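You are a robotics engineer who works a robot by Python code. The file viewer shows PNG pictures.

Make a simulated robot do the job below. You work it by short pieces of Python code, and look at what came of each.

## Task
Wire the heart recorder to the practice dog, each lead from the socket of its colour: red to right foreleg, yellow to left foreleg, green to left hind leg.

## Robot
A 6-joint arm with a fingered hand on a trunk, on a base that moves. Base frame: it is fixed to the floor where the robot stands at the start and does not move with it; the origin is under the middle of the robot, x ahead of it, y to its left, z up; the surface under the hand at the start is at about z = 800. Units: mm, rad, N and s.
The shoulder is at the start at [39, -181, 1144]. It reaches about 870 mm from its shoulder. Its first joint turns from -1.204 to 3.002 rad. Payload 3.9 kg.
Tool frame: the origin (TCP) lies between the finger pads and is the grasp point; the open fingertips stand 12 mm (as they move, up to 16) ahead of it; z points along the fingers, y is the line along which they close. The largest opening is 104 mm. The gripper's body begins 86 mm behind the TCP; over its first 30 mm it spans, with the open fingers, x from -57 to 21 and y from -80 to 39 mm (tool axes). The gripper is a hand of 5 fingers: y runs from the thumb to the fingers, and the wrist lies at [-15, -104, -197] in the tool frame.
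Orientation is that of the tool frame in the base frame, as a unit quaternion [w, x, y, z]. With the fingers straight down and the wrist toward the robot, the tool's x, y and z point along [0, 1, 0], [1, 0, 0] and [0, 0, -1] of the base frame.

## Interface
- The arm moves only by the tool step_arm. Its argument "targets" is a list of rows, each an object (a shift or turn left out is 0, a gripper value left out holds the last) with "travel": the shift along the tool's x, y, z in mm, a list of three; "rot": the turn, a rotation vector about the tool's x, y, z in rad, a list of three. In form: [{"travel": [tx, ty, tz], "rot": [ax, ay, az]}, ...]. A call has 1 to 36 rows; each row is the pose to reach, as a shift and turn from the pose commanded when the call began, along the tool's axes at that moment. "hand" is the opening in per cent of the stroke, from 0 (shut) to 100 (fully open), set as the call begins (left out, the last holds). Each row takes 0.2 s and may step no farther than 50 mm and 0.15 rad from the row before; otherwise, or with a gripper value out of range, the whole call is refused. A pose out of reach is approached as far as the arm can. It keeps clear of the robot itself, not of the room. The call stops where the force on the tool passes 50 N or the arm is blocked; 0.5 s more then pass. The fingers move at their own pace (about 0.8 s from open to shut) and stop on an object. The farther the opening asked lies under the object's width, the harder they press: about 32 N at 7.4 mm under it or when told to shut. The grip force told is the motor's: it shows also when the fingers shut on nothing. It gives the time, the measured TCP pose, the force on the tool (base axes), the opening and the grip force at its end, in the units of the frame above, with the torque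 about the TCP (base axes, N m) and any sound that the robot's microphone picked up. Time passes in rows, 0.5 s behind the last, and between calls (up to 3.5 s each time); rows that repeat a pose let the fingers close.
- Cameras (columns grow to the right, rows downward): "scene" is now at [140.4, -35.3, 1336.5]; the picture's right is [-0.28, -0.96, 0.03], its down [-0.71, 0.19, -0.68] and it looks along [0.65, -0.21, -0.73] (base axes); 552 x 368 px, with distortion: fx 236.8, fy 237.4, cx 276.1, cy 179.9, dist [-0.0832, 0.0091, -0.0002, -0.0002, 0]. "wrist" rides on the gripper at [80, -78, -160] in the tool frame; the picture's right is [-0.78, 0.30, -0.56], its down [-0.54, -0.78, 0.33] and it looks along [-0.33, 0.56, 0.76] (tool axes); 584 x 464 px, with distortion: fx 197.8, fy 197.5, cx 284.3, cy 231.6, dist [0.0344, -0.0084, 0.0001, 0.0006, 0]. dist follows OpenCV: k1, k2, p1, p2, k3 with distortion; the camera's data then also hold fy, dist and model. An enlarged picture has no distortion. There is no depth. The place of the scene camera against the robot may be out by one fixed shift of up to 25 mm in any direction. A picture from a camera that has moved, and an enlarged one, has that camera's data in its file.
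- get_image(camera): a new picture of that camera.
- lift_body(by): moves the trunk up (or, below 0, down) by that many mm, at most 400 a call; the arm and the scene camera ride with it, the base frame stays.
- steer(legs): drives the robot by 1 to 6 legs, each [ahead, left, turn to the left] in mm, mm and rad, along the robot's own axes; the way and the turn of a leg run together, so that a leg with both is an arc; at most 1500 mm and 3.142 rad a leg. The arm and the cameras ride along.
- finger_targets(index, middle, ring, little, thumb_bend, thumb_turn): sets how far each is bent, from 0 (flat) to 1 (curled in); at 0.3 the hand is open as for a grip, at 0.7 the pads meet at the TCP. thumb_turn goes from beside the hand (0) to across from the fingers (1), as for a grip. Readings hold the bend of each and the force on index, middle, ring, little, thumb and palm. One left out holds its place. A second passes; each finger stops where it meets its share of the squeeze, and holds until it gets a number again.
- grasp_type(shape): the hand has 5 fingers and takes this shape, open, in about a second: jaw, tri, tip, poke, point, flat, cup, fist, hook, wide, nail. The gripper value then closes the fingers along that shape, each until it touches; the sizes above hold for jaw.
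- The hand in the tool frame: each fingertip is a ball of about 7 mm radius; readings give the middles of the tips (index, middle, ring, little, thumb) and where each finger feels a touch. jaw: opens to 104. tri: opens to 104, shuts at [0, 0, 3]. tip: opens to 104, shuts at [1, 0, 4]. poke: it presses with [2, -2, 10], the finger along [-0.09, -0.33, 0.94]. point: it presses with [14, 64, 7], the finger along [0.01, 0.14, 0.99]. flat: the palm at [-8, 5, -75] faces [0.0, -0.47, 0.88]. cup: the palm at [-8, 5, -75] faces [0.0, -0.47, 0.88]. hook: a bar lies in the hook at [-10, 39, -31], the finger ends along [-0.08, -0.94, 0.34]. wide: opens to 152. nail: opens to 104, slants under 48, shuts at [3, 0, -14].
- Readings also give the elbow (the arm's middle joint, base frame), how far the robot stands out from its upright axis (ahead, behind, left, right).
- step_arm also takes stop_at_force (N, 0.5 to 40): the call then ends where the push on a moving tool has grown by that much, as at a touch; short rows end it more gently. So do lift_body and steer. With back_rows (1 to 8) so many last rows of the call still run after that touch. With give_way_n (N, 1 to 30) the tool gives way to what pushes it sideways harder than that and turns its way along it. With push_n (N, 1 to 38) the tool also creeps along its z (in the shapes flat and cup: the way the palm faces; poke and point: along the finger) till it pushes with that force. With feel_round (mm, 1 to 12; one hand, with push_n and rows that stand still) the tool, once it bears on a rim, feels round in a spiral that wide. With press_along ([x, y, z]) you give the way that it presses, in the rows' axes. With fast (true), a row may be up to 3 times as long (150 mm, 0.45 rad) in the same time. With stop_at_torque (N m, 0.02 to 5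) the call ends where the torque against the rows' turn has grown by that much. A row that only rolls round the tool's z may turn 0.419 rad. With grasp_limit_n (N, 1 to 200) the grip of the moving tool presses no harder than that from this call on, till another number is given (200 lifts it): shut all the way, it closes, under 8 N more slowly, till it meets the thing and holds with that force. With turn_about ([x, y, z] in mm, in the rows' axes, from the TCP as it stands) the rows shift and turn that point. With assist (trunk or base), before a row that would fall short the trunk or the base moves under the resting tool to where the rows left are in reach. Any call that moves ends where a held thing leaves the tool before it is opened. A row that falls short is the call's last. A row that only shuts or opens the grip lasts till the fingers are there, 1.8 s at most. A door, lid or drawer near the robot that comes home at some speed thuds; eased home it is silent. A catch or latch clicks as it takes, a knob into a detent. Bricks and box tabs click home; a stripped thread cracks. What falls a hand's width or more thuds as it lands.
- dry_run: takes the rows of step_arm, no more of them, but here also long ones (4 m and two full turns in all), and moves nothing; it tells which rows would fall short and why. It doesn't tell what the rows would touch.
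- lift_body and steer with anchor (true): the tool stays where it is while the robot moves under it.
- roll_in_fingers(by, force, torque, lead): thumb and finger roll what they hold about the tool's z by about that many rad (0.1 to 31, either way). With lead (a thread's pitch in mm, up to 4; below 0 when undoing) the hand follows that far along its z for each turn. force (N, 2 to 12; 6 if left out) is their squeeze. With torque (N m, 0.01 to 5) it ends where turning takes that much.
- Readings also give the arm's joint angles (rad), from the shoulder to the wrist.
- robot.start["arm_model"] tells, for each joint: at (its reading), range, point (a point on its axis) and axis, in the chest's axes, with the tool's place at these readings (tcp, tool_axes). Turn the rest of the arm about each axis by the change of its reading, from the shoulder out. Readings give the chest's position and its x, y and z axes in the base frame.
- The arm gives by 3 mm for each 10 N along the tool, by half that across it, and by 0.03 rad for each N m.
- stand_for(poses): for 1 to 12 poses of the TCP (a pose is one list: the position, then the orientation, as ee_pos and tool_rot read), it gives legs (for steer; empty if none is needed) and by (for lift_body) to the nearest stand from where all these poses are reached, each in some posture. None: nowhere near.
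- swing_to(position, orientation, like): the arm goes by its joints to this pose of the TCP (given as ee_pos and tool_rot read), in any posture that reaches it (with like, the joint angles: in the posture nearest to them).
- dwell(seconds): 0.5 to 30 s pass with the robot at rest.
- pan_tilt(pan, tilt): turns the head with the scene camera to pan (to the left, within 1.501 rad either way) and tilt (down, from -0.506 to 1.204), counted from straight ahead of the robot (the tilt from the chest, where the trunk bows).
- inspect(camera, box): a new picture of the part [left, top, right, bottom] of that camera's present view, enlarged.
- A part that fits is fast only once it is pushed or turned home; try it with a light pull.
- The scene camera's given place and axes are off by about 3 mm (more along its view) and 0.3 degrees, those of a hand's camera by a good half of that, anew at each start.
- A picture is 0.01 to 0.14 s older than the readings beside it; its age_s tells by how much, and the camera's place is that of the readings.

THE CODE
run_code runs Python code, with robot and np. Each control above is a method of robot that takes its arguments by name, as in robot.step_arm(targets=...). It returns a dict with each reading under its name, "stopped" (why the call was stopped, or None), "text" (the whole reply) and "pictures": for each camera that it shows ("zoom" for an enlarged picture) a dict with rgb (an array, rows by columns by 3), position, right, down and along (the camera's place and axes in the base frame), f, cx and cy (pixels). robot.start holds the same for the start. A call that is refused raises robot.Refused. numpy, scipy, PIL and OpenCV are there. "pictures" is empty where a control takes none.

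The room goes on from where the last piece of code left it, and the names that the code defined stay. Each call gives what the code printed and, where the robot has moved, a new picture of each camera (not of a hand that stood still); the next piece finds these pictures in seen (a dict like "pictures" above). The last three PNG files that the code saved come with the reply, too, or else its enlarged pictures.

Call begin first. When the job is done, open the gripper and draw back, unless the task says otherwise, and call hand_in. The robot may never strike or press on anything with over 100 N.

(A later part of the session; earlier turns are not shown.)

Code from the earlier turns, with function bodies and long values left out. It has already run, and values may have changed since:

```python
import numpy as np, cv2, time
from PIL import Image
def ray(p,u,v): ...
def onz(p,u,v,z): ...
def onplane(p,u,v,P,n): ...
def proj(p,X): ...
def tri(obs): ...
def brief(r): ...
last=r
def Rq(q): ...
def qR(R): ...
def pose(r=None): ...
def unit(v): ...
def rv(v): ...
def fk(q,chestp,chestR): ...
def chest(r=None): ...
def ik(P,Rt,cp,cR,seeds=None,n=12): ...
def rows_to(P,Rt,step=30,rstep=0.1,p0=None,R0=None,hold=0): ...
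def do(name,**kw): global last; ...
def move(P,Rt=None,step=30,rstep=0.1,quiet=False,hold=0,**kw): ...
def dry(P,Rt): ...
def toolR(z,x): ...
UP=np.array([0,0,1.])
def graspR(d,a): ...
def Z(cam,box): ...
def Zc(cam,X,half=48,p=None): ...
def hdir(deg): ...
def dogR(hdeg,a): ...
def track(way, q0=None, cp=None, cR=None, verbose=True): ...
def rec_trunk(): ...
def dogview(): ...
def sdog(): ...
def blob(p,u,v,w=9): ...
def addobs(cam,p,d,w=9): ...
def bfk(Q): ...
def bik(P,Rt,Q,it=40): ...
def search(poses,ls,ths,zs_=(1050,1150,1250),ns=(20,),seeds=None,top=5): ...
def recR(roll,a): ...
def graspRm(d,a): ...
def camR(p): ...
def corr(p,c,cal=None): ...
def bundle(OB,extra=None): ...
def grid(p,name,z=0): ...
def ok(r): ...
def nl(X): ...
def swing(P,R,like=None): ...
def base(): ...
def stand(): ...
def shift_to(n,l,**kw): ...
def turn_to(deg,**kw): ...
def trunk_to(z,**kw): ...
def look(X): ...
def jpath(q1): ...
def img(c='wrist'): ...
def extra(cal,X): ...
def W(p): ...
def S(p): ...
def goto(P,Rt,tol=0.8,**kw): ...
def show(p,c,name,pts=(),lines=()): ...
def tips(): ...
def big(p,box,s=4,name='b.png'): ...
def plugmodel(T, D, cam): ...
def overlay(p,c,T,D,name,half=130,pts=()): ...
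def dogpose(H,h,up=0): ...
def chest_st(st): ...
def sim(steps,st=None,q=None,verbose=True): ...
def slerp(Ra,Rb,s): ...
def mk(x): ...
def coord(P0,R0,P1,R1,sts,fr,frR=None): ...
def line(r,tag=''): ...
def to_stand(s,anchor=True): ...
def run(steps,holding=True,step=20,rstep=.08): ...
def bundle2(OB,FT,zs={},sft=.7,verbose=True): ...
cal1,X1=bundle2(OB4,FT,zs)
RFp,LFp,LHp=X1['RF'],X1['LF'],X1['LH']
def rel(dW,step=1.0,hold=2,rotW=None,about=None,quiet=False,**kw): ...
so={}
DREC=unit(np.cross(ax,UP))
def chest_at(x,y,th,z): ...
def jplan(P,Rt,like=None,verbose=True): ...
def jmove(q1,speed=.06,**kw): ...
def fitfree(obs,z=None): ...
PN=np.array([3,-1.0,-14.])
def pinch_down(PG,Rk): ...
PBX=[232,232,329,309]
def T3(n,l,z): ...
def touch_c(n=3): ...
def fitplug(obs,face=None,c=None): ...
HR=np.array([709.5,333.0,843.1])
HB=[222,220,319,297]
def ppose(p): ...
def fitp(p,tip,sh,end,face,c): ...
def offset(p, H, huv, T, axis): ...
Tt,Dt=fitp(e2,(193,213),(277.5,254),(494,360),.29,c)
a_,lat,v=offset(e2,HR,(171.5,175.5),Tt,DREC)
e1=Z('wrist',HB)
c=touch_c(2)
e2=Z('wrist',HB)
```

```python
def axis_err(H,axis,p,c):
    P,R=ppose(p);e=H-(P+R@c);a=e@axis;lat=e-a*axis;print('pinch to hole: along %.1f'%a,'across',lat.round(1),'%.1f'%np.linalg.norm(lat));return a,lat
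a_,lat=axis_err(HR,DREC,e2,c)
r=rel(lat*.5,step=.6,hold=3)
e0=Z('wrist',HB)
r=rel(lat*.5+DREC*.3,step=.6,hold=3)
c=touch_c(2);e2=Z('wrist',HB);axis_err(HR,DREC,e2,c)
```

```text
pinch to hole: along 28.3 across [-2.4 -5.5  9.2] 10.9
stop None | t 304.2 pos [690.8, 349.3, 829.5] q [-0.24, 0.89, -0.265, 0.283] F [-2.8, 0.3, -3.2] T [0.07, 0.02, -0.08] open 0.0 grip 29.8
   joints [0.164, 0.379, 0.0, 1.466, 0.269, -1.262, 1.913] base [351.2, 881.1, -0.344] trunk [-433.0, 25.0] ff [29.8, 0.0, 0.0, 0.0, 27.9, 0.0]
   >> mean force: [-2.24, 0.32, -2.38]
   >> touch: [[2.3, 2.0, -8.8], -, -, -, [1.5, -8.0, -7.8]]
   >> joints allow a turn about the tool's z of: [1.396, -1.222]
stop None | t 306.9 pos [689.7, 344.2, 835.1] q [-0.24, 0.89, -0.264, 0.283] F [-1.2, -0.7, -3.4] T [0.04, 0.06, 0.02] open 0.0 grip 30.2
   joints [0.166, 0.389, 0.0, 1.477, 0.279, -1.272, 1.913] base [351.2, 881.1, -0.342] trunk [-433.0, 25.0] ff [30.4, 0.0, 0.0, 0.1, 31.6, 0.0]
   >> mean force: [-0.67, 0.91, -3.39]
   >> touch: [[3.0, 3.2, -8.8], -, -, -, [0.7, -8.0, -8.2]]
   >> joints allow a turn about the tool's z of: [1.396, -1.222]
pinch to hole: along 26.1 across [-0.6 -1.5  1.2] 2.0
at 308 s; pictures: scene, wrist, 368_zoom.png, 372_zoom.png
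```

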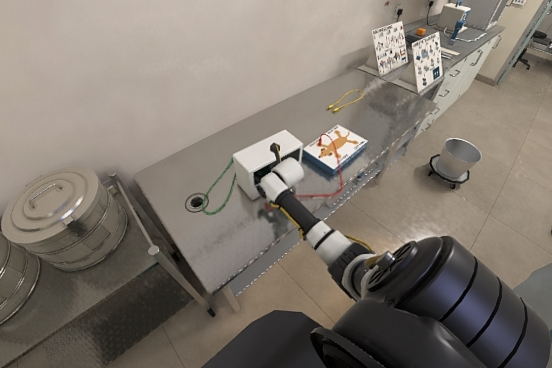

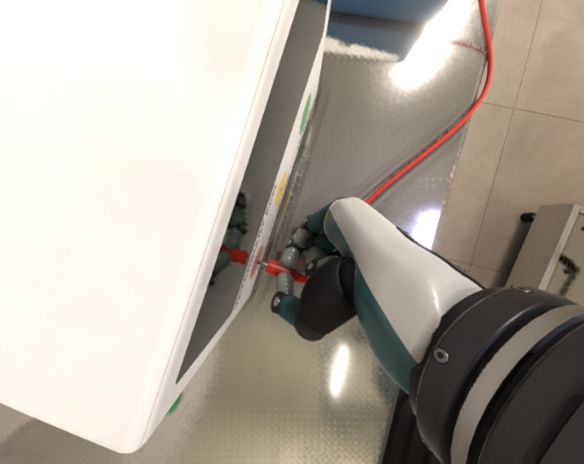

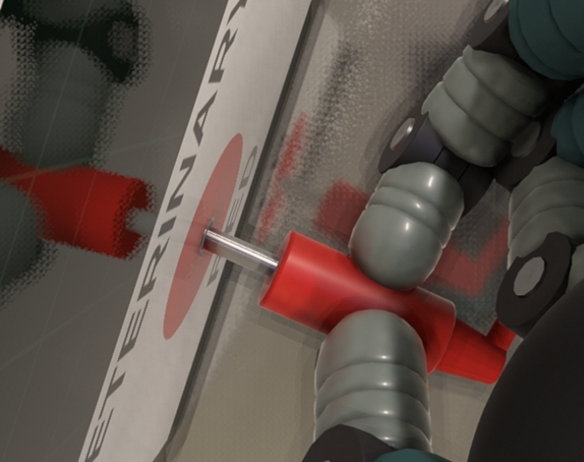

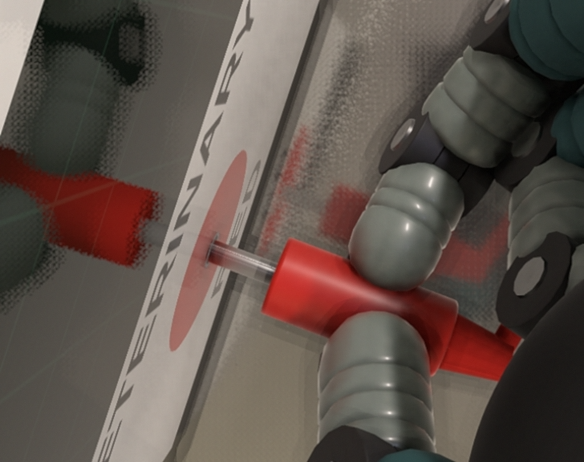

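```python
r=rel(DREC*6,step=.5,hold=3,stop_at_force=12)
c=touch_c(1);e0=Z('wrist',HB);axis_err(HR,DREC,e0,c)
if ok(r):
    r=rel(DREC*6,step=.5,hold=3,stop_at_force=10)
    c=touch_c(1);e2=Z('wrist',HB);axis_err(HR,DREC,e2,c)
```

```text
stop None | t 311.3 pos [693.7, 344.9, 835.5] q [-0.239, 0.89, -0.265, 0.284] F [-3.6, 1.4, -2.5] T [0.01, 0.0, -0.01] open 0.0 grip 29.6
   joints [0.183, 0.384, 0.0, 1.454, 0.274, -1.269, 1.906] base [351.2, 881.1, -0.344] trunk [-433.0, 25.0] ff [31.4, 0.0, 0.0, 0.0, 31.5, 0.1]
   >> mean force: [-3.94, 1.02, -2.57]
   >> touch: [[1.6, 3.5, -9.7], -, -, -, [0.7, -8.1, -8.1]]
   >> joints allow a turn about the tool's z of: [1.396, -1.222]
pinch to hole: along 22.1 across [-0.3 -0.7  0.6] 0.9
stop None | t 315.0 pos [696.1, 342.2, 836.4] q [-0.239, 0.89, -0.265, 0.284] F [-9.7, 2.8, -0.7] T [-0.02, -0.02, -0.05] open 0.0 grip 30.0
   joints [0.199, 0.382, 0.0, 1.435, 0.272, -1.267, 1.901] base [351.2, 881.1, -0.344] trunk [-433.0, 25.0] ff [31.4, 0.0, 0.1, 0.1, 29.1, 0.0]
   >> mean force: [-9.09, 3.66, -1.04]
   >> touch: [[0.8, 3.9, -8.3], -, -, -, [-0.8, -7.3, -7.8]]
   >> joints allow a turn about the tool's z of: [1.222, -1.222]
pinch to hole: along 20.3 across [0.4 0.9 0.7] 1.2
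at 316 s; pictures: scene, wrist, 376_zoom.png, 379_zoom.png
```

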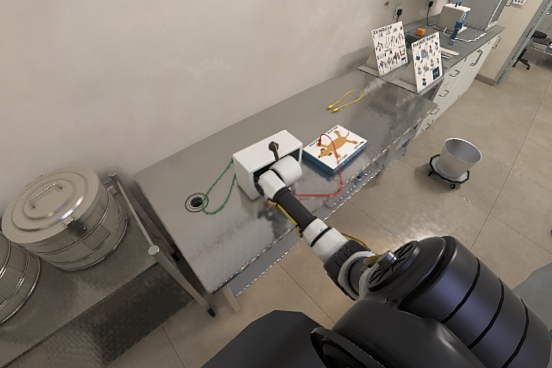

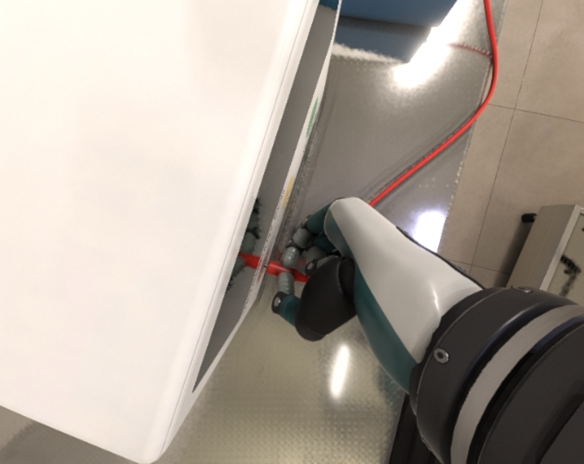

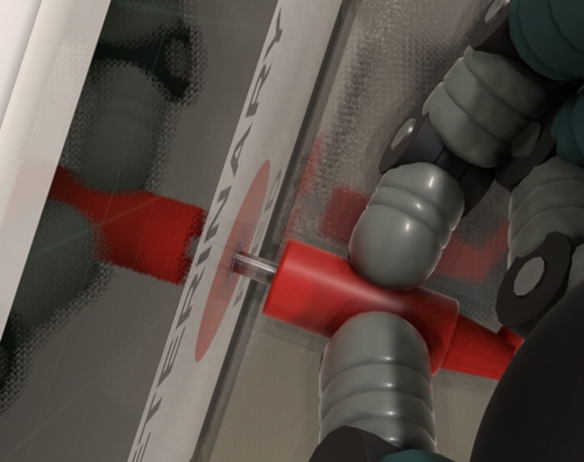

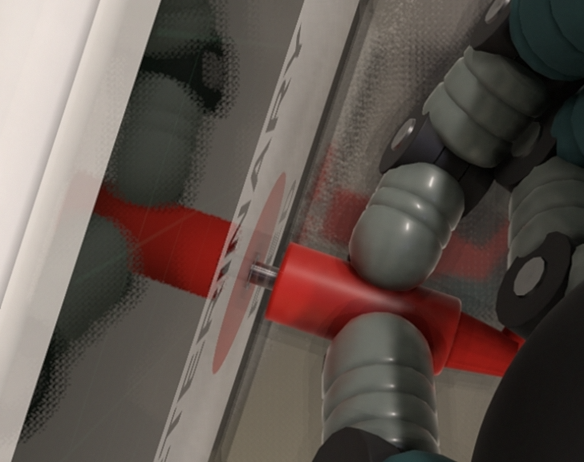

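```python
r=rel(DREC*4.5,step=.5,hold=3,stop_at_force=7)
e0=Z('wrist',HB)
if ok(r):
    r=rel(DREC*2.5,step=.5,hold=3,stop_at_force=6)
    e2=Z('wrist',HB)
```

```text
stop None | t 318.4 pos [699.1, 340.2, 836.6] q [-0.239, 0.89, -0.266, 0.284] F [-8.5, 4.2, 0.1] T [0.02, -0.04, -0.05] open 0.0 grip 29.7
   joints [0.215, 0.377, 0.0, 1.415, 0.269, -1.264, 1.894] base [351.2, 881.1, -0.344] trunk [-433.0, 25.0] ff [31.0, 0.1, 0.0, 0.1, 29.6, 0.1]
   >> mean force: [-8.54, 3.38, -0.21]
   >> touch: [[0.2, 4.6, -8.6], -, -, -, [-1.0, -8.1, -7.4]]
   >> joints allow a turn about the tool's z of: [1.222, -1.222]
   >> heard: snap
stop stopped in row 8: the force on the tool changed by as much as was asked; the commanded pose now lies on the row's line, as far along as the tool got | t 320.5 pos [699.5, 340.0, 837.0] q [-0.239, 0.89, -0.266, 0.283] F [-6.4, 3.4, 1.8] T [-0.01, -0.05, 0.0] open 0.0 grip 30.0
   joints [0.215, 0.379, 0.0, 1.415, 0.272, -1.265, 1.894] base [351.4, 881.0, -0.342] trunk [-433.0, 25.0] ff [30.8, 0.0, 0.0, 0.0, 31.4, 0.0]
   >> mean force: [-13.78, 6.08, 0.75]
   >> touch: [[1.1, 4.1, -8.5], -, -, -, [0.3, -7.7, -6.5]]
   >> joints allow a turn about the tool's z of: [1.222, -1.222]
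   >> stopped in row 8: the force on the tool changed by as much as was asked; the commanded pose now lies on the row's line, as far along as the tool got
at 320 s; pictures: scene, wrist, 382_zoom.png, 384_zoom.png
```

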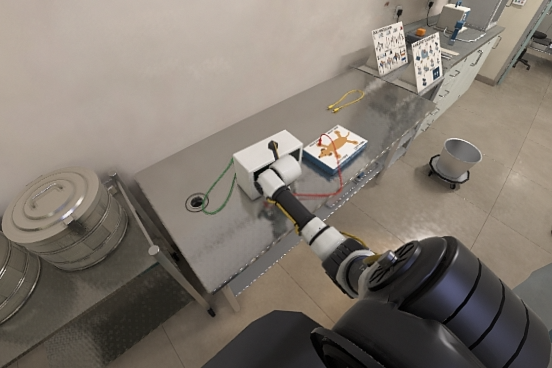

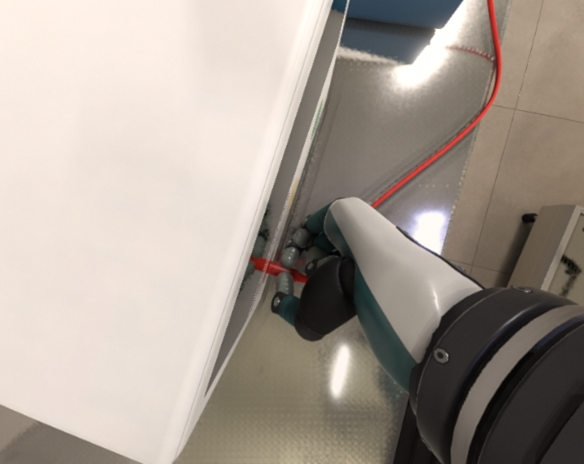

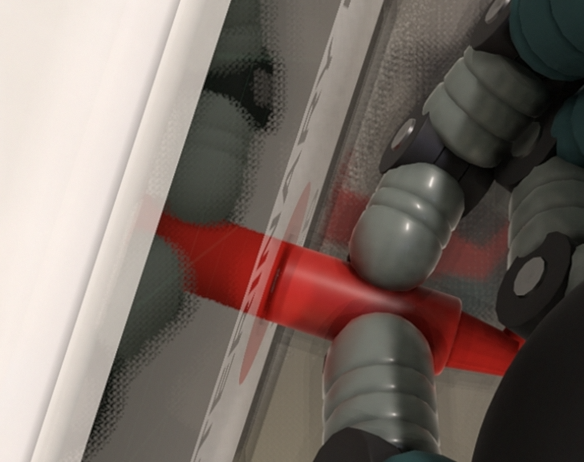

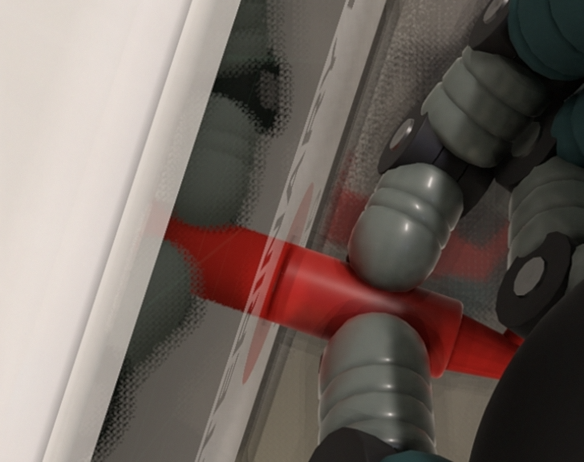

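```python
r=rel(-DREC*2.5,step=.7,hold=3)
r=do('step_arm',targets=[{}]*5,hand=24);brief(r)
e0=Z('wrist',HB)
P,R=pose();ug=unit(-R[:,2]+DREC*(R[:,2]@DREC))
r=move(P+ug*30-DREC*6,R,step=5,stop_at_force=5)
if ok(r): r=move(P+ug*40-DREC*50+UP*110,R,step=15)
f1=Zc('wrist',HR-20*DREC,half=60);s1=Zc('scene',so['Y']-40*DREC,half=60)
```

```text
stop None | t 322.3 pos [699.0, 340.1, 836.9] q [-0.239, 0.89, -0.264, 0.283] F [0.7, 1.2, 1.0] T [-0.01, 0.04, 0.05] open 0.0 grip 20.2
   joints [0.209, 0.38, 0.0, 1.424, 0.274, -1.267, 1.895] base [351.2, 881.1, -0.342] trunk [-433.0, 25.0] ff [22.8, 0.0, 0.0, 0.0, 22.1, 0.0]
   >> mean force: [-0.15, 0.74, 1.19]
   >> touch: [[1.7, 3.2, -9.5], -, -, -, [-0.2, -9.0, -7.1]]
   >> joints allow a turn about the tool's z of: [1.222, -1.222]
stop None | t 324.3 pos [699.0, 339.9, 836.4] q [-0.239, 0.89, -0.266, 0.283] F [0.1, 0.9, 0.6] T [-0.02, 0.02, -0.04] open 24.6 grip 0.0
   joints [0.209, 0.38, 0.0, 1.422, 0.272, -1.267, 1.895] base [351.2, 881.1, -0.342] trunk [-433.0, 25.0] ff [0.1, 0.0, 0.1, 0.1, 0.1, 0.1]
   >> mean force: [0.13, 0.13, 0.58]
   >> joints allow a turn about the tool's z of: [1.222, -1.222]
stop None | t 326.1 pos [688.2, 326.1, 859.8] q [-0.239, 0.89, -0.266, 0.283] F [1.3, 0.5, 0.0] T [0.0, 0.02, 0.01] open 24.6 grip 0.0
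   joints [0.188, 0.45, 0.0, 1.497, 0.337, -1.319, 1.915] base [351.2, 881.1, -0.342] trunk [-433.0, 25.0] ff [0.0, 0.1, 0.0, 0.0, 0.0, 0.1]
   >> joints allow a turn about the tool's z of: [1.396, -1.222]
stop None | t 328.4 pos [643.7, 338.8, 978.6] q [-0.239, 0.89, -0.266, 0.283] F [-0.4, 0.4, 1.0] T [-0.01, -0.04, 0.0] open 24.6 grip 0.1
   joints [0.03, 0.782, 0.0, 1.963, 0.614, -1.548, 2.196] base [351.2, 881.1, -0.342] trunk [-433.0, 25.0] ff [0.0, 0.1, 0.1, 0.0, 0.0, 0.1]
   >> joints allow a turn about the tool's z of: [1.047, -1.571]
at 328 s; pictures: scene, wrist, 388_zoom.png, 392_zoom.png, 394_zoom.png
```

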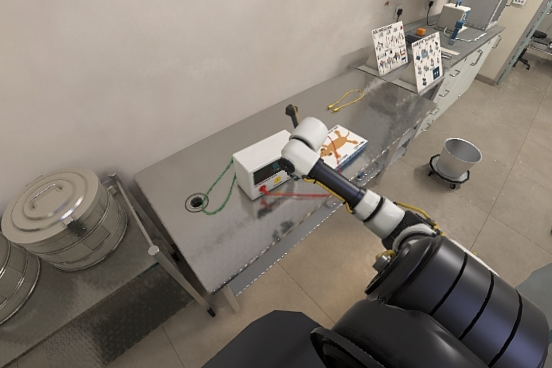

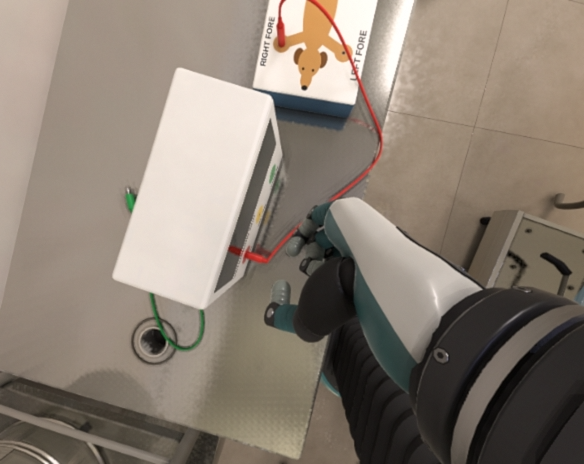

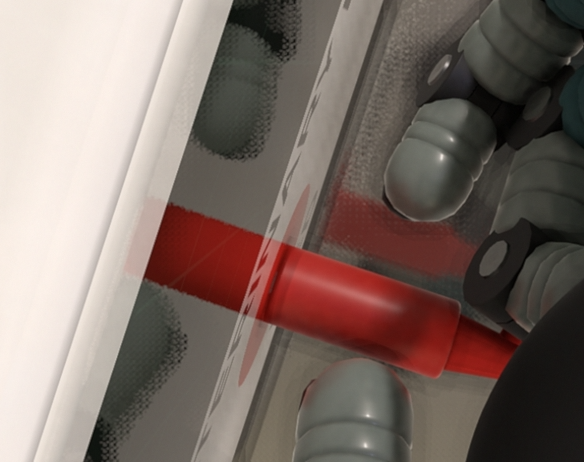

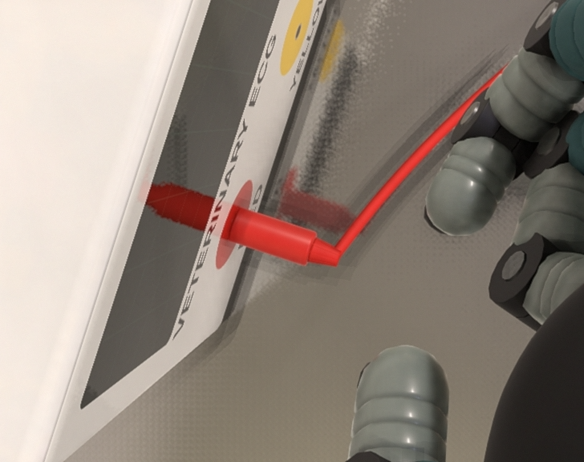

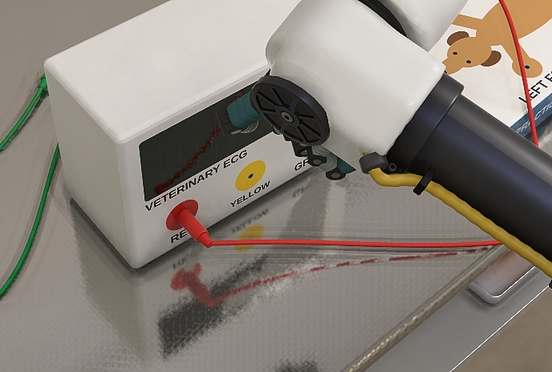

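```python
g0=Zc('scene',T3(760,620,806),half=70)
run([('arm',pose()[0]+[0,0,45],pose()[1]),('ride',[33,650,0,1330])],holding=False)
look(LFp)
k1=Zc('wrist',LFp,half=110)
run([('ride',[25,300,0,1330])],holding=False);look(LFp)
k2=Zc('scene',LFp+[0,30,0],half=75);k3=Zc('wrist',LFp,half=110)
```

```text
arm stop None pos [642.9, 339.5, 1023.2] F [0.5, 1.0, -1.1] ff 0.0 0.1 q [ 0.06  0.89  0.    2.04  0.72 -1.61  2.27] stand [  37.8  947.8   -0.1 1329.2] []
ride stop None pos [539.0, 61.9, 1024.2] F [0.0, 0.1, -0.2] ff 0.1 0.0 q [ 0.06  0.89  0.    2.04  0.72 -1.61  2.27] stand [  33.6  651.4   -0.2 1329.3] []
ride stop None pos [414.1, -269.1, 1024.2] F [-0.1, -0.8, 0.5] ff 0.0 0.1 q [ 0.06  0.88  0.    2.05  0.72 -1.62  2.28] stand [  26.9  300.2   -0.1 1327.9] []
at 338 s; pictures: scene, wrist, 402_zoom.png, 406_zoom.png, 408_zoom.png
```

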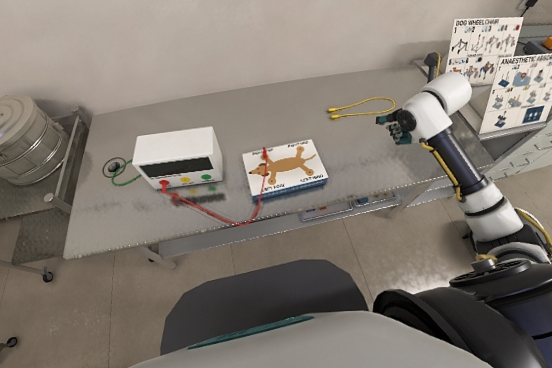

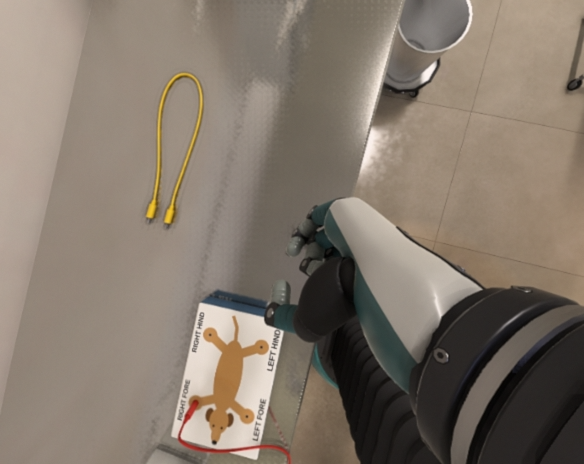

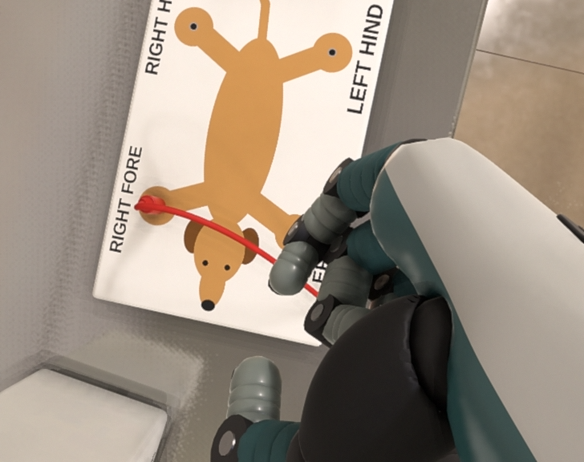

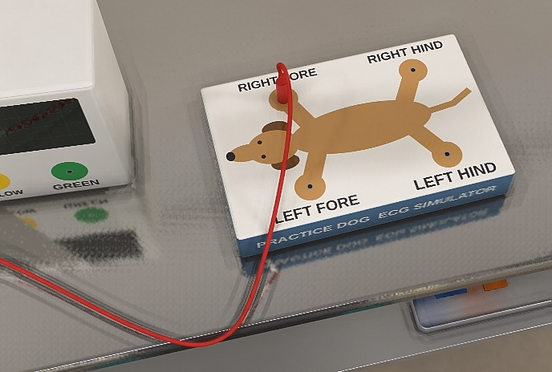

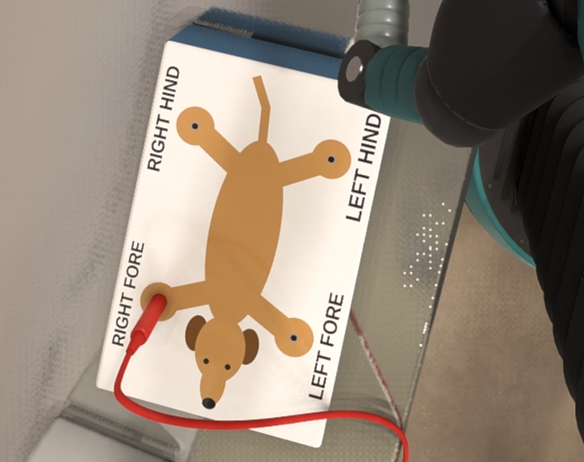

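```python
def curve3(pa,A,pb,B):
    B=np.array(B,float);Bd=np.vstack([np.linspace(B[i],B[i+1],20) for i in range(len(B)-1)]);out=[]
    for a in A:
        c=[tri([(pa,*a),(pb,*b)]) for b in Bd];X,e=min(c,key=lambda t:t[1][0]);out.append(X);print(a,nl(X),e[0])
    return out
RC=curve3(W(k3),[(120,385),(135,408),(170,422),(220,426),(280,420),(330,414),(380,419),(403,437)],S(k2),[(281,68),(287,75),(290,100),(289,130),(284,165),(276,205),(266,245),(254,285),(240,320),(225,340),(200,344),(150,337)])
for nm,uv in dict(RH=(195,126),LH=(331,159),LF=(294,338)).items(): print(nm,onz(W(k3),*blob(k3,*uv,6),842.7),X1[nm])
print('LF',nl(LFp),'LH',nl(LHp))
y5=Zc('wrist',[670,-365,806]);print(nl(onz(S(k2),200,344,802)))
```

```text
(120, 385) [577. 206. 898.] 0.84
(135, 408) [562. 205. 909.] 0.06
(170, 422) [540. 206. 910.] 0.02
(220, 426) [512. 212. 899.] 0.01
(280, 420) [478. 227. 872.] 0.11
(330, 414) [445. 246. 842.] 0.12
(380, 419) [404. 274. 810.] 0.09
(403, 437) [382. 292. 800.] 0.04
RH [ 578.528 -125.528  842.7  ] [ 579.294 -124.245  842.887]
LH [483.239 -95.637 842.7  ] [483.746 -94.291 842.876]
LF [522.154  28.37  842.7  ] [522.794  30.318 842.568]
LF [483. 203. 843.] LH [488.  72. 843.]
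[374. 323. 802.]
at 338 s; pictures: 411_zoom.png
```

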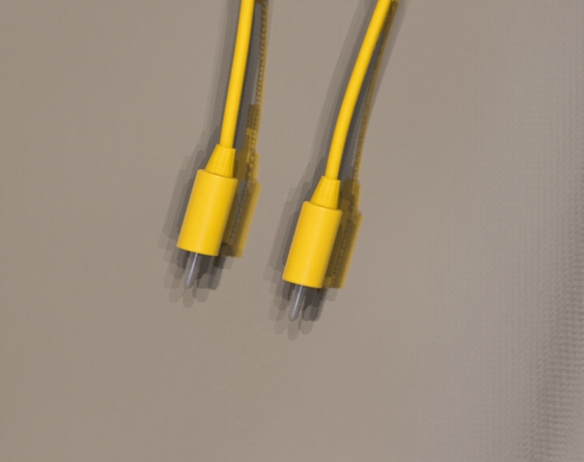

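```python
T,D=fitfree([(W(y5),0,293,321,.5),(W(y5),14,305,283,.4),(W(y5),42,322,206,.4),(W(y5),52,329,178,.5)],806.5)
fitfree([(W(y5),0,188,289,.5),(W(y5),14,198,250,.4),(W(y5),42,217,173,.4),(W(y5),52,227,146,.5)],806.5)
d=unit(D*[1,1,0]);Rk=graspR(d,65);G=T-31.5*D;PG=G-Rk@PN
LS=range(-500,1001,50);THS=range(-40,101,10)
print('pick');search([(PG,Rk),(PG+[0,0,100],Rk)],LS,THS,zs_=(1150,1250,1330),top=5)
Tt=np.array([34,-2,-6.])
def dogpose(H,h,up=0,a=62):
    R=dogR(h,a);return (H+UP*up-R@Tt,R)
for h in [-30,-15,0,15]:
    print('h',h);search([dogpose(LFp,h,-10),dogpose(LFp,h,90)],LS,THS,zs_=(1150,1250,1330),top=3)
```

```text
tip [ 669.777 -336.036  805.314] dir [ 0.363  0.931 -0.038] psi 88.1 res [ 1.   0.7 -1.4  0.2  0.5 -0.5  0.2 -0.3 -0.7  0.4]
tip [ 706.493 -351.249  806.236] dir [ 0.367  0.93  -0.008] psi 87.9 res [-0.3 -0.1 -0.1  0.4  1.3  0.1 -1.2 -0.5 -0.1  0.1]
pick
  0.77 (20, -400, 70, 1250) [ 0.26  0.62  0.    1.16  0.13 -0.82  1.38] [ 0.21  0.78  0.    1.46  0.27 -1.08  1.42] elbow z [995, 1025]
  0.75 (20, -300, 60, 1250) [ 0.2   0.6   0.    1.28  0.21 -0.82  1.23] [ 0.18  0.76  0.    1.56  0.33 -1.07  1.3 ] elbow z [986, 1019]
  0.73 (20, -200, 50, 1250) [ 0.2   0.58  0.    1.33  0.33 -0.81  1.02] [ 0.18  0.75  0.    1.6   0.43 -1.05  1.13] elbow z [984, 1016]
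  0.72 (20, -100, 40, 1250) [ 0.26  0.57  0.    1.3   0.49 -0.81  0.76] [ 0.24  0.72  0.    1.56  0.55 -1.03  0.91] elbow z [987, 1014]
  0.71 (20, 100, 20, 1150) [ 0.58  0.65  0.    1.31  0.82 -1.1   0.34] [ 0.67  0.73  0.    1.46  0.85 -1.3   0.47] elbow z [925, 955]
h -30
  0.78 (20, 700, -20, 1150) [ 0.51  0.63  0.    1.57  1.52 -1.16 -2.14] [ 0.62  0.71  0.    1.7   1.52 -1.23 -1.91] elbow z [913, 944]
  0.71 (20, 750, -20, 1150) [ 0.63  0.66  0.    1.35  1.59 -1.23 -2.28] [ 0.73  0.73  0.    1.49  1.59 -1.3  -2.05] elbow z [936, 965]
  0.64 (20, 650, -20, 1150) [ 0.43  0.56  0.    1.75  1.39 -1.13 -2.02] [ 0.55  0.64  0.    1.87  1.4  -1.22 -1.78] elbow z [890, 921]
h -15
  0.67 (20, -300, 100, 1250) [-0.06  0.52  0.    1.57 -0.64 -0.97  0.15] [-0.05  0.69  0.    1.85 -0.41 -1.23  0.01] elbow z [962, 993]
  0.63 (20, 550, -10, 1250) [ 0.17  0.56  0.    1.65  1.57 -1.07 -2.34] [ 0.2   0.72  0.    1.88  1.58 -1.06 -2.06] elbow z [978, 1010]
  0.61 (20, -200, 100, 1330) [-0.36  0.49  0.    1.54 -0.89 -0.87  0.5 ] [-0.46  0.71  0.    1.9  -0.6  -1.13  0.36] elbow z [1048, 1094]
h 0
  0.67 (20, -350, 100, 1250) [-0.01  0.57  0.    1.47 -0.52 -0.67  0.01] [-0.02  0.75  0.    1.76 -0.25 -0.94 -0.11] elbow z [972, 1009]
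  0.64 (20, 550, -10, 1150) [ 0.36  0.76  0.    1.75  1.82 -1.3  -2.28] [ 0.47  0.89  0.    1.87  1.91 -1.29 -2.07] elbow z [922, 964]
  0.61 (20, 600, -10, 1150) [ 0.42  0.81  0.    1.58  1.91 -1.38 -2.39] [ 0.52  0.94  0.    1.71  2.   -1.37 -2.19] elbow z [941, 982]
h 15
  0.61 (20, -300, 90, 1250) [-0.03  0.5   0.    1.62 -0.12 -0.46 -0.58] [-0.03  0.69  0.    1.89  0.03 -0.73 -0.54] elbow z [959, 994]
  0.57 (20, -350, 90, 1250) [ 0.16  0.42  0.    1.46 -0.04 -0.47 -0.76] [ 0.19  0.54  0.    1.73  0.09 -0.76 -0.76] elbow z [955, 976]
  0.54 (20, 400, 0, 1250) [ 0.16  0.51  0.    1.71  1.63 -1.37 -2.46] [ 0.2   0.66  0.    1.94  1.73 -1.32 -2.2 ] elbow z [968, 999]
at 338 s; pictures: none, as the robot has not moved
```

```python
if run([('ride',[22,50,0,1330]),('ride',[22,50,68,1330]),('ride',[20,-340,68,1330])],holding=False):
    look(G)
    q1=jplan(PG-40*d+[0,0,170],Rk,like=[.2,.76,0,1.5,.3,-1.07,1.4])
```

```text
ride stop None pos [327.7, -504.9, 1023.9] F [0.0, 0.2, 0.4] ff 0.0 0.0 q [ 0.06  0.89  0.    2.04  0.73 -1.61  2.27] stand [  21.6   43.7   -0.1 1329.2] []
ride stop None pos [646.3, 102.1, 1023.5] F [0.1, 0.4, -0.2] ff 0.0 0.0 q [ 0.06  0.89  0.    2.04  0.73 -1.61  2.28] stand [  18.6   44.7   68.  1328.5] []
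ride stop None pos [516.9, -263.3, 1024.5] F [0.1, 0.4, -0.6] ff 0.1 0.0 q [ 0.06  0.89  0.    2.04  0.73 -1.61  2.28] stand [  23.7 -345.9   67.7 1328.4] []
goal q [-0.206  1.068  0.     1.617  0.412 -0.887  1.695]
tcp [ 572.  -76. 1028.] elbow [ 449. -460. 1125.] wrist [ 534. -174. 1225.]
tcp [ 602.  -84. 1013.] elbow [ 451. -471. 1131.] wrist [ 552. -183. 1207.]
tcp [632. -95. 999.] elbow [ 453. -481. 1138.] wrist [ 570. -194. 1190.]
tcp [ 661. -109.  987.] elbow [ 455. -490. 1145.] wrist [ 587. -207. 1174.]
tcp [ 690. -125.  977.] elbow [ 457. -499. 1152.] wrist [ 603. -222. 1159.]
tcp [ 717. -143.  969.] elbow [ 459. -507. 1160.] wrist [ 619. -238. 1146.]
tcp [ 742. -162.  963.] elbow [ 461. -514. 1169.] wrist [ 635. -256. 1135.]
at 349 s; pictures: scene, wrist
```

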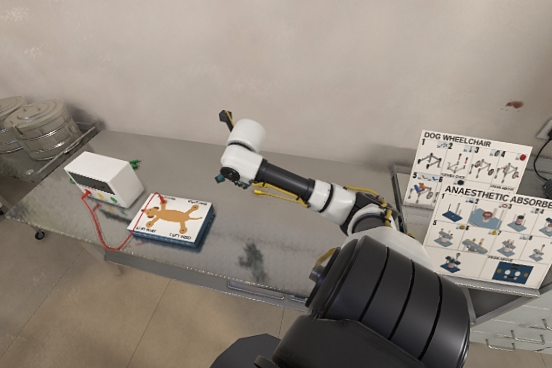

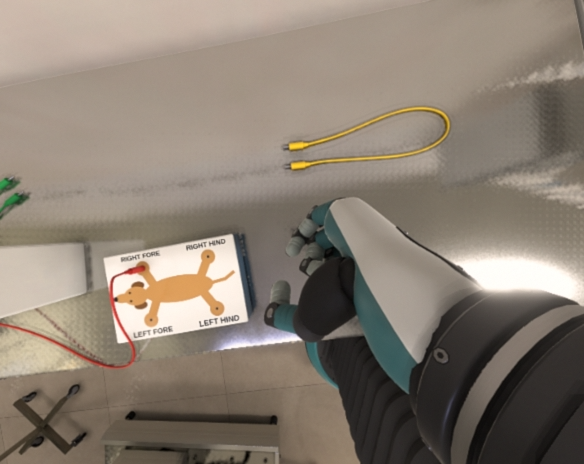

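```python
q1=jplan(PG+[0,0,150],Rk,like=[.2,.76,0,1.5,.3,-1.07,1.4],verbose=False)
r=jmove(q1)
if ok(r) and run([('ride',[stand()[0],stand()[1],stand()[2],1250])],holding=False):
    r=goto(PG+[0,0,40],Rk,hand=20,step=15)
    r=goto(PG+[0,0,17],Rk,step=6)
    a1=Zc('wrist',G);show(a1,'w','a1.png',[T,T-52*D,G]+tips())
```

```text
jmove stop None pos [663.8, -365.8, 939.3] F [-0.6, 0.2, 0.1] ff 0.1 0.0 q [ 0.05  0.82  0.    1.48  0.3  -0.98  1.47] stand [  23.7 -345.9   67.7 1329.4] []
ride stop None pos [663.1, -364.9, 860.9] F [-0.1, 0.4, 0.4] ff 0.1 0.1 q [ 0.04  0.86  0.    1.52  0.31 -0.98  1.5 ] stand [  23.7 -345.9   67.7 1249.1] []
stop None | t 356.1 pos [662.9, -363.6, 832.4] q [-0.121, 0.805, 0.553, 0.18] F [-1.0, -0.8, 0.0] T [-0.01, 0.01, 0.01] open 21.3 grip 0.0
   joints [0.061, 0.785, 0.0, 1.44, 0.257, -0.913, 1.466] base [-92.8, -334.0, 0.843] trunk [-353.0, 104.0] ff [0.0, 0.0, 0.0, 0.0, 0.1, 0.0]
   >> joints allow a turn about the tool's z of: [1.571, -0.698]
stop None | t 357.9 pos [660.0, -361.8, 810.6] q [-0.122, 0.807, 0.55, 0.177] F [0.4, 0.1, -0.8] T [-0.02, 0.0, 0.01] open 21.3 grip 0.1
   joints [0.079, 0.737, 0.0, 1.381, 0.222, -0.873, 1.449] base [-92.8, -334.0, 0.843] trunk [-353.0, 104.0] ff [0.0, 0.1, 0.1, 0.0, 0.0, 0.0]
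   >> joints allow a turn about the tool's z of: [1.571, -0.698]
at 358 s; pictures: scene, wrist, a1.png
```

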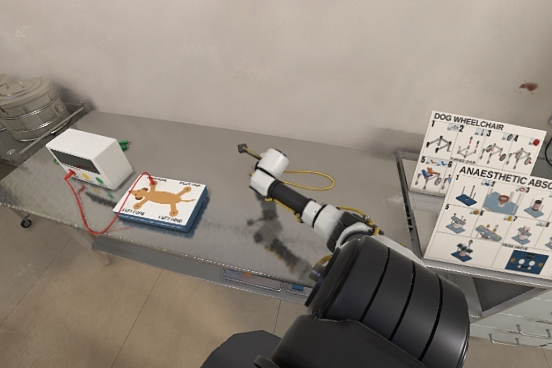

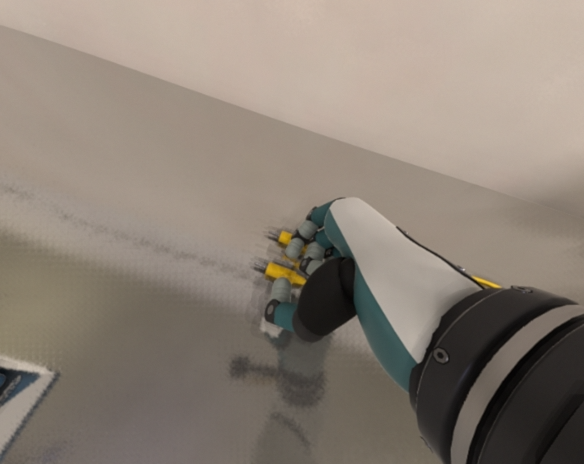

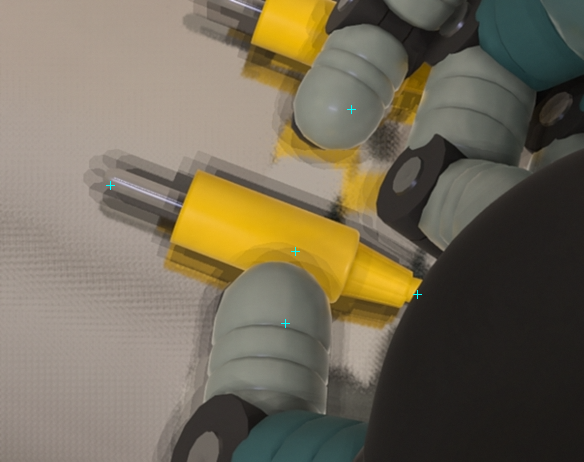

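```python
yy=Rk[:,1]
r=move([PG[0],PG[1],803],Rk,step=2,stop_at_force=3)
r=rel(-16*yy,step=2,hold=1)
print(pinch_down(PG-16*yy,Rk));e1=Z('wrist',PBX)
```

```text
stop None | t 359.1 pos [661.3, -363.8, 803.0] q [-0.122, 0.807, 0.55, 0.177] F [-0.1, -0.1, 0.3] T [-0.01, 0.0, -0.02] open 21.3 grip 0.1
   joints [0.08, 0.728, 0.0, 1.356, 0.216, -0.85, 1.442] base [-92.8, -334.0, 0.843] trunk [-353.0, 104.0] ff [0.0, 0.0, 0.0, 0.0, 0.1, 0.0]
   >> joints allow a turn about the tool's z of: [1.396, -0.698]
stop None | t 361.2 pos [645.1, -357.3, 802.1] q [-0.122, 0.807, 0.55, 0.177] F [-0.7, -0.2, -0.4] T [-0.03, -0.03, 0.02] open 21.3 grip 0.0
   joints [0.035, 0.719, 0.0, 1.422, 0.183, -0.876, 1.489] base [-92.8, -334.0, 0.843] trunk [-353.0, 104.0] ff [0.1, 0.0, 0.0, 0.0, 0.1, 0.0]
   >> joints allow a turn about the tool's z of: [1.571, -0.698]
stop stopped in row 9: the force on the tool changed by as much as was asked; the commanded pose now lies on the row's line, as far along as the tool got | t 363.6 pos [646.1, -357.1, 794.3] q [-0.124, 0.806, 0.551, 0.18] F [-0.3, -0.3, 0.4] T [0.0, 0.01, 0.04] open 21.0 grip 0.1
   joints [0.044, 0.705, 0.0, 1.395, 0.175, -0.85, 1.484] base [-92.8, -334.0, 0.843] trunk [-353.0, 104.0] ff [0.0, 0.1, 0.0, 0.0, 1.0, 0.0]
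   >> touch: [-, -, -, -, [-1.8, -21.4, -6.8]]
   >> joints allow a turn about the tool's z of: [1.571, -0.698]
   >> stopped in row 9: the force on the tool changed by as much as was asked; the commanded pose now lies on the row's line, as far along as the tool got
stop None | t 365.4 pos [646.0, -356.8, 794.1] q [-0.123, 0.805, 0.551, 0.18] F [-0.5, -0.5, 1.7] T [0.02, 0.0, -0.02] open 21.2 grip 0.1
   joints [0.044, 0.703, 0.0, 1.393, 0.173, -0.85, 1.484] base [-92.8, -334.0, 0.843] trunk [-353.0, 104.0] ff [0.6, 0.0, 0.0, 0.0, 1.6, 0.1]
   >> mean force: [0.25, -0.03, 1.95]
   >> touch: [[-3.8, 20.0, -8.2], -, -, -, [-2.4, -20.7, -8.2]]
   >> joints allow a turn about the tool's z of: [1.571, -0.698]
[array([ 661.077, -367.41 ,  807.051]), array([ 627.303, -354.105,  808.779])]
stop None | t 367.9 pos [645.7, -357.0, 793.9] q [-0.124, 0.806, 0.55, 0.181] F [-0.1, 0.5, 1.7] T [-0.03, -0.02, 0.01] open 7.9 grip 2.7
   joints [0.042, 0.703, 0.0, 1.393, 0.171, -0.848, 1.485] base [-92.8, -334.0, 0.843] trunk [-353.0, 104.0] ff [3.8, 0.0, 0.1, 0.0, 3.3, 0.1]
   >> mean force: [-0.01, -0.12, 1.65]
   >> touch: [[2.1, 6.4, -12.7], -, -, -, [2.7, -7.4, -14.1]]
   >> joints allow a turn about the tool's z of: [1.571, -0.698]
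[array([ 654.469, -363.71 ,  808.047]), array([ 632.274, -355.117,  808.247])] [[3.3, 10.6, -14.1], [-9.1, -3.8, -54.4], [-24.8, -5.8, -61.2], [-36.4, -7.2, -66.8], [3.3, -13.2, -14.3]]
stop None | t 369.0 pos [645.7, -357.1, 794.0] q [-0.124, 0.806, 0.55, 0.181] F [-0.5, -0.4, 1.7] T [-0.05, 0.02, -0.01] open 6.1 grip 6.5
   joints [0.042, 0.703, 0.0, 1.395, 0.171, -0.848, 1.485] base [-92.8, -334.0, 0.843] trunk [-353.0, 104.0] ff [6.4, 0.0, 0.0, 0.0, 6.2, 0.0]
   >> mean force: [-0.01, -0.06, 1.5]
   >> touch: [[2.9, 4.8, -12.5], -, -, -, [2.9, -8.3, -13.8]]
   >> joints allow a turn about the tool's z of: [1.571, -0.698]
stop None | t 372.0 pos [645.8, -356.1, 799.9] q [-0.124, 0.806, 0.55, 0.181] F [0.3, 0.8, 0.6] T [0.0, 0.03, 0.0] open 4.7 grip 13.2
   joints [0.037, 0.714, 0.0, 1.412, 0.18, -0.864, 1.491] base [-92.8, -334.0, 0.843] trunk [-353.0, 104.0] ff [12.3, 0.0, 0.0, 0.0, 11.9, 0.0]
   >> mean force: [-0.04, -0.07, -0.18]
   >> touch: [[2.8, 3.7, -11.9], -, -, -, [2.6, -8.4, -12.8]]
   >> joints allow a turn about the tool's z of: [1.571, -0.698]
[[4.0, 8.5, -12.8], [-8.1, -2.3, -58.2], [-25.7, -4.6, -65.6], [-36.6, -6.1, -69.1], [3.3, -13.2, -14.3]]
True
at 372 s; pictures: scene, wrist, 433_zoom.png
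```

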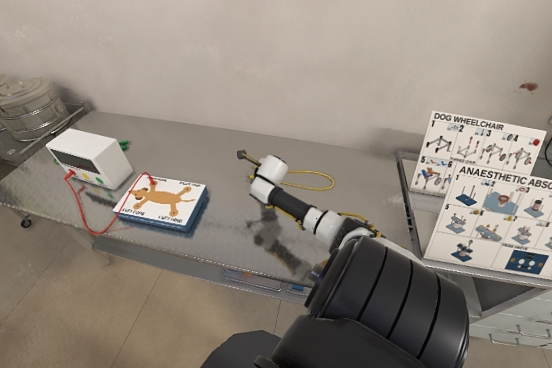

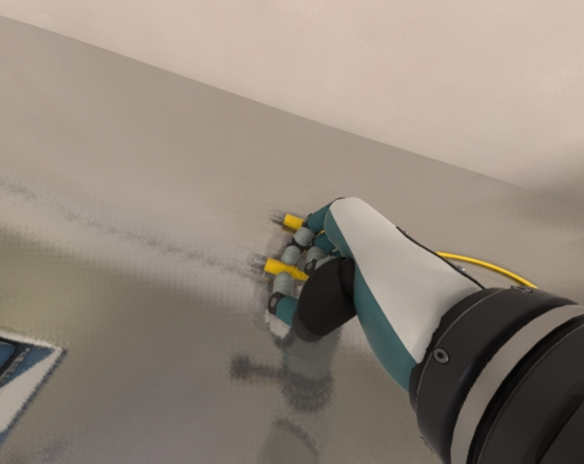

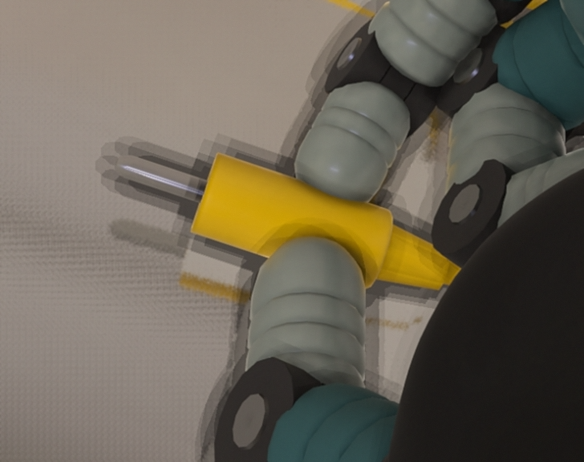

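```python
P,R=pose();Pd,Rd=dogpose(LFp,-10,95)
P0=T3(640,-120,900)
sts=[None,[20,-346,78,1250],[20,-346,88,1250],[20,-346,98,1250],None]
steps=[('arm',P+[0,0,40],R),('arm',P0,R)]+coord(P0,R,Pd,Rd,sts,[.2,.45,.7,.9,1],[.25,.55,.85,1,1])
w=sim(steps+[('arm',*dogpose(LFp,-10,-10))])
```

```text
arm [  23.7 -345.9   67.7 1249.2] tcp [ 728. -121.  840.] q [ 0.03  0.78  0.    1.51  0.24 -0.95  1.51] margin 0.89 sv 0.34 jump 0.05 elbow [ 426. -460. 1015.] lowest over table 1007
arm [  23.7 -345.9   67.7 1249.2] tcp [ 640. -120.  900.] q [-0.17  0.89  0.    1.95  0.2  -1.22  1.77] margin 0.56 sv 0.20 jump 0.12 elbow [ 433. -508. 1040.] lowest over table 1020
arm [  23.7 -345.9   67.7 1249.2] tcp [613. -54. 913.] q [ 0.13  0.43  0.    1.86 -0.2  -1.28  0.95] margin 0.57 sv 0.23 jump 0.16 elbow [ 352. -398.  955.] lowest over table 955
anchor [  20. -346.   78. 1250.] tcp [613. -54. 913.] q [-0.28  0.96  0.    1.99 -0.01 -1.26  1.54] margin 0.52 sv 0.15 jump 0.27 elbow [ 461. -453. 1061.] lowest over table 972
arm [  20. -346.   78. 1250.] tcp [579.  28. 929.] q [ 0.1   0.43  0.    1.84 -0.39 -1.18  0.5 ] margin 0.54 sv 0.19 jump 0.18 elbow [ 350. -345.  954.] lowest over table 954
anchor [  20. -346.   88. 1250.] tcp [579.  28. 929.] q [-0.27  0.89  0.    1.96 -0.23 -1.27  1.03] margin 0.55 sv 0.17 jump 0.23 elbow [ 461. -376. 1045.] lowest over table 970
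arm [  20. -346.   88. 1250.] tcp [545. 110. 945.] q [ 0.07  0.5   0.    1.81 -0.43 -1.08  0.04] margin 0.57 sv 0.21 jump 0.15 elbow [ 365. -300.  963.] lowest over table 963
anchor [  20. -346.   98. 1250.] tcp [545. 110. 945.] q [-0.36  1.01  0.    1.92 -0.3  -1.2   0.64] margin 0.59 sv 0.13 jump 0.27 elbow [ 482. -303. 1077.] lowest over table 983
arm [  20. -346.   98. 1250.] tcp [517. 175. 958.] q [-0.01  0.68  0.    1.79 -0.36 -1.09 -0.07] margin 0.62 sv 0.19 jump 0.22 elbow [ 403. -254.  994.] lowest over table 994
arm [  20. -346.   98. 1250.] tcp [504. 208. 965.] q [ 0.15  0.57  0.    1.7  -0.4  -1.08 -0.2 ] margin 0.72 sv 0.35 jump 0.08 elbow [ 367. -216.  977.] lowest over table 977
arm [  20. -346.   98. 1250.] tcp [504. 208. 860.] q [ 0.11  0.45  0.    1.41 -0.64 -0.81  0.02] margin 0.60 sv 0.31 jump 0.09 elbow [ 335. -229.  957.] lowest over table 957
at 372 s; pictures: none, as the robot has not moved
```

```python
steps=[('arm',P+[0,0,40],R),('arm',P0,R)]+coord(P0,R,Pd,Rd,sts,[.32,.58,.85,1,1],[.3,.6,.9,1,1])
w=sim(steps[:-1],verbose=False);print(w)
if w and w>.3:
    run(steps[:-1]);look(T3(620,-50,820))
    c=touch_c(2);e1=Z('wrist',PBX);f1=Zc('wrist',LFp);big(e1,[100,110,280,250],5,'b1.png')
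    Image.fromarray(e1['rgb']).save('b0.png');Image.fromarray(f1['rgb']).save('b2.png')
```

```text
0.42583194060504936
arm stop None pos [644.1, -356.9, 838.2] F [0.6, 0.4, -0.1] ff 12.3 11.7 q [-0.    0.8   0.    1.54  0.24 -0.96  1.54] stand [  23.7 -345.9   67.7 1249.2] []
arm stop None pos [565.1, -326.7, 901.0] F [0.1, -0.2, -0.3] ff 12.7 12.1 q [-0.2   0.94  0.    1.97  0.22 -1.21  1.81] stand [  23.7 -345.9   67.7 1249.2] []
arm stop None pos [555.5, -211.7, 920.2] F [0.0, -0.1, -0.3] ff 12.6 11.9 q [ 0.23  0.29  0.    1.81 -0.32 -1.27  0.76] stand [  23.7 -345.9   67.7 1249.1] []
anchor stop None pos [556.9, -210.0, 920.1] F [0.3, -0.6, 0.2] ff 12.6 12.0 q [-0.06  0.69  0.    1.96 -0.15 -1.34  1.17] stand [  22.2 -340.8   78.1 1248.9] []
arm stop None pos [552.0, -119.7, 937.0] F [0.2, 0.4, -0.4] ff 12.6 11.9 q [ 0.22  0.3   0.    1.77 -0.48 -1.15  0.3 ] stand [  22.2 -340.8   78.1 1249. ] []
anchor stop None pos [552.3, -121.5, 937.4] F [0.2, 0.3, -0.8] ff 13.1 12.4 q [-0.04  0.66  0.    1.91 -0.34 -1.28  0.66] stand [  22.5 -342.2   88.2 1249.7] []
arm stop None pos [546.0, -25.0, 955.2] F [-0.2, -0.2, -0.6] ff 13.1 12.3 q [ 0.22  0.36  0.    1.72 -0.48 -1.05 -0.2 ] stand [  22.5 -342.2   88.1 1249.3] []
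anchor stop None pos [545.2, -21.8, 955.8] F [0.6, 0.4, -0.2] ff 13.0 12.3 q [-0.06  0.74  0.    1.85 -0.36 -1.18  0.19] stand [  26.3 -342.    98.2 1248.8] []
arm stop None pos [545.2, 28.7, 963.4] F [-0.6, 0.8, -0.7] ff 13.0 12.3 q [ 0.14  0.57  0.    1.73 -0.4  -1.1  -0.2 ] stand [  26.3 -342.1   98.2 1249.8] []
at 393 s; pictures: scene, wrist, b1.png, b0.png, b2.png
```

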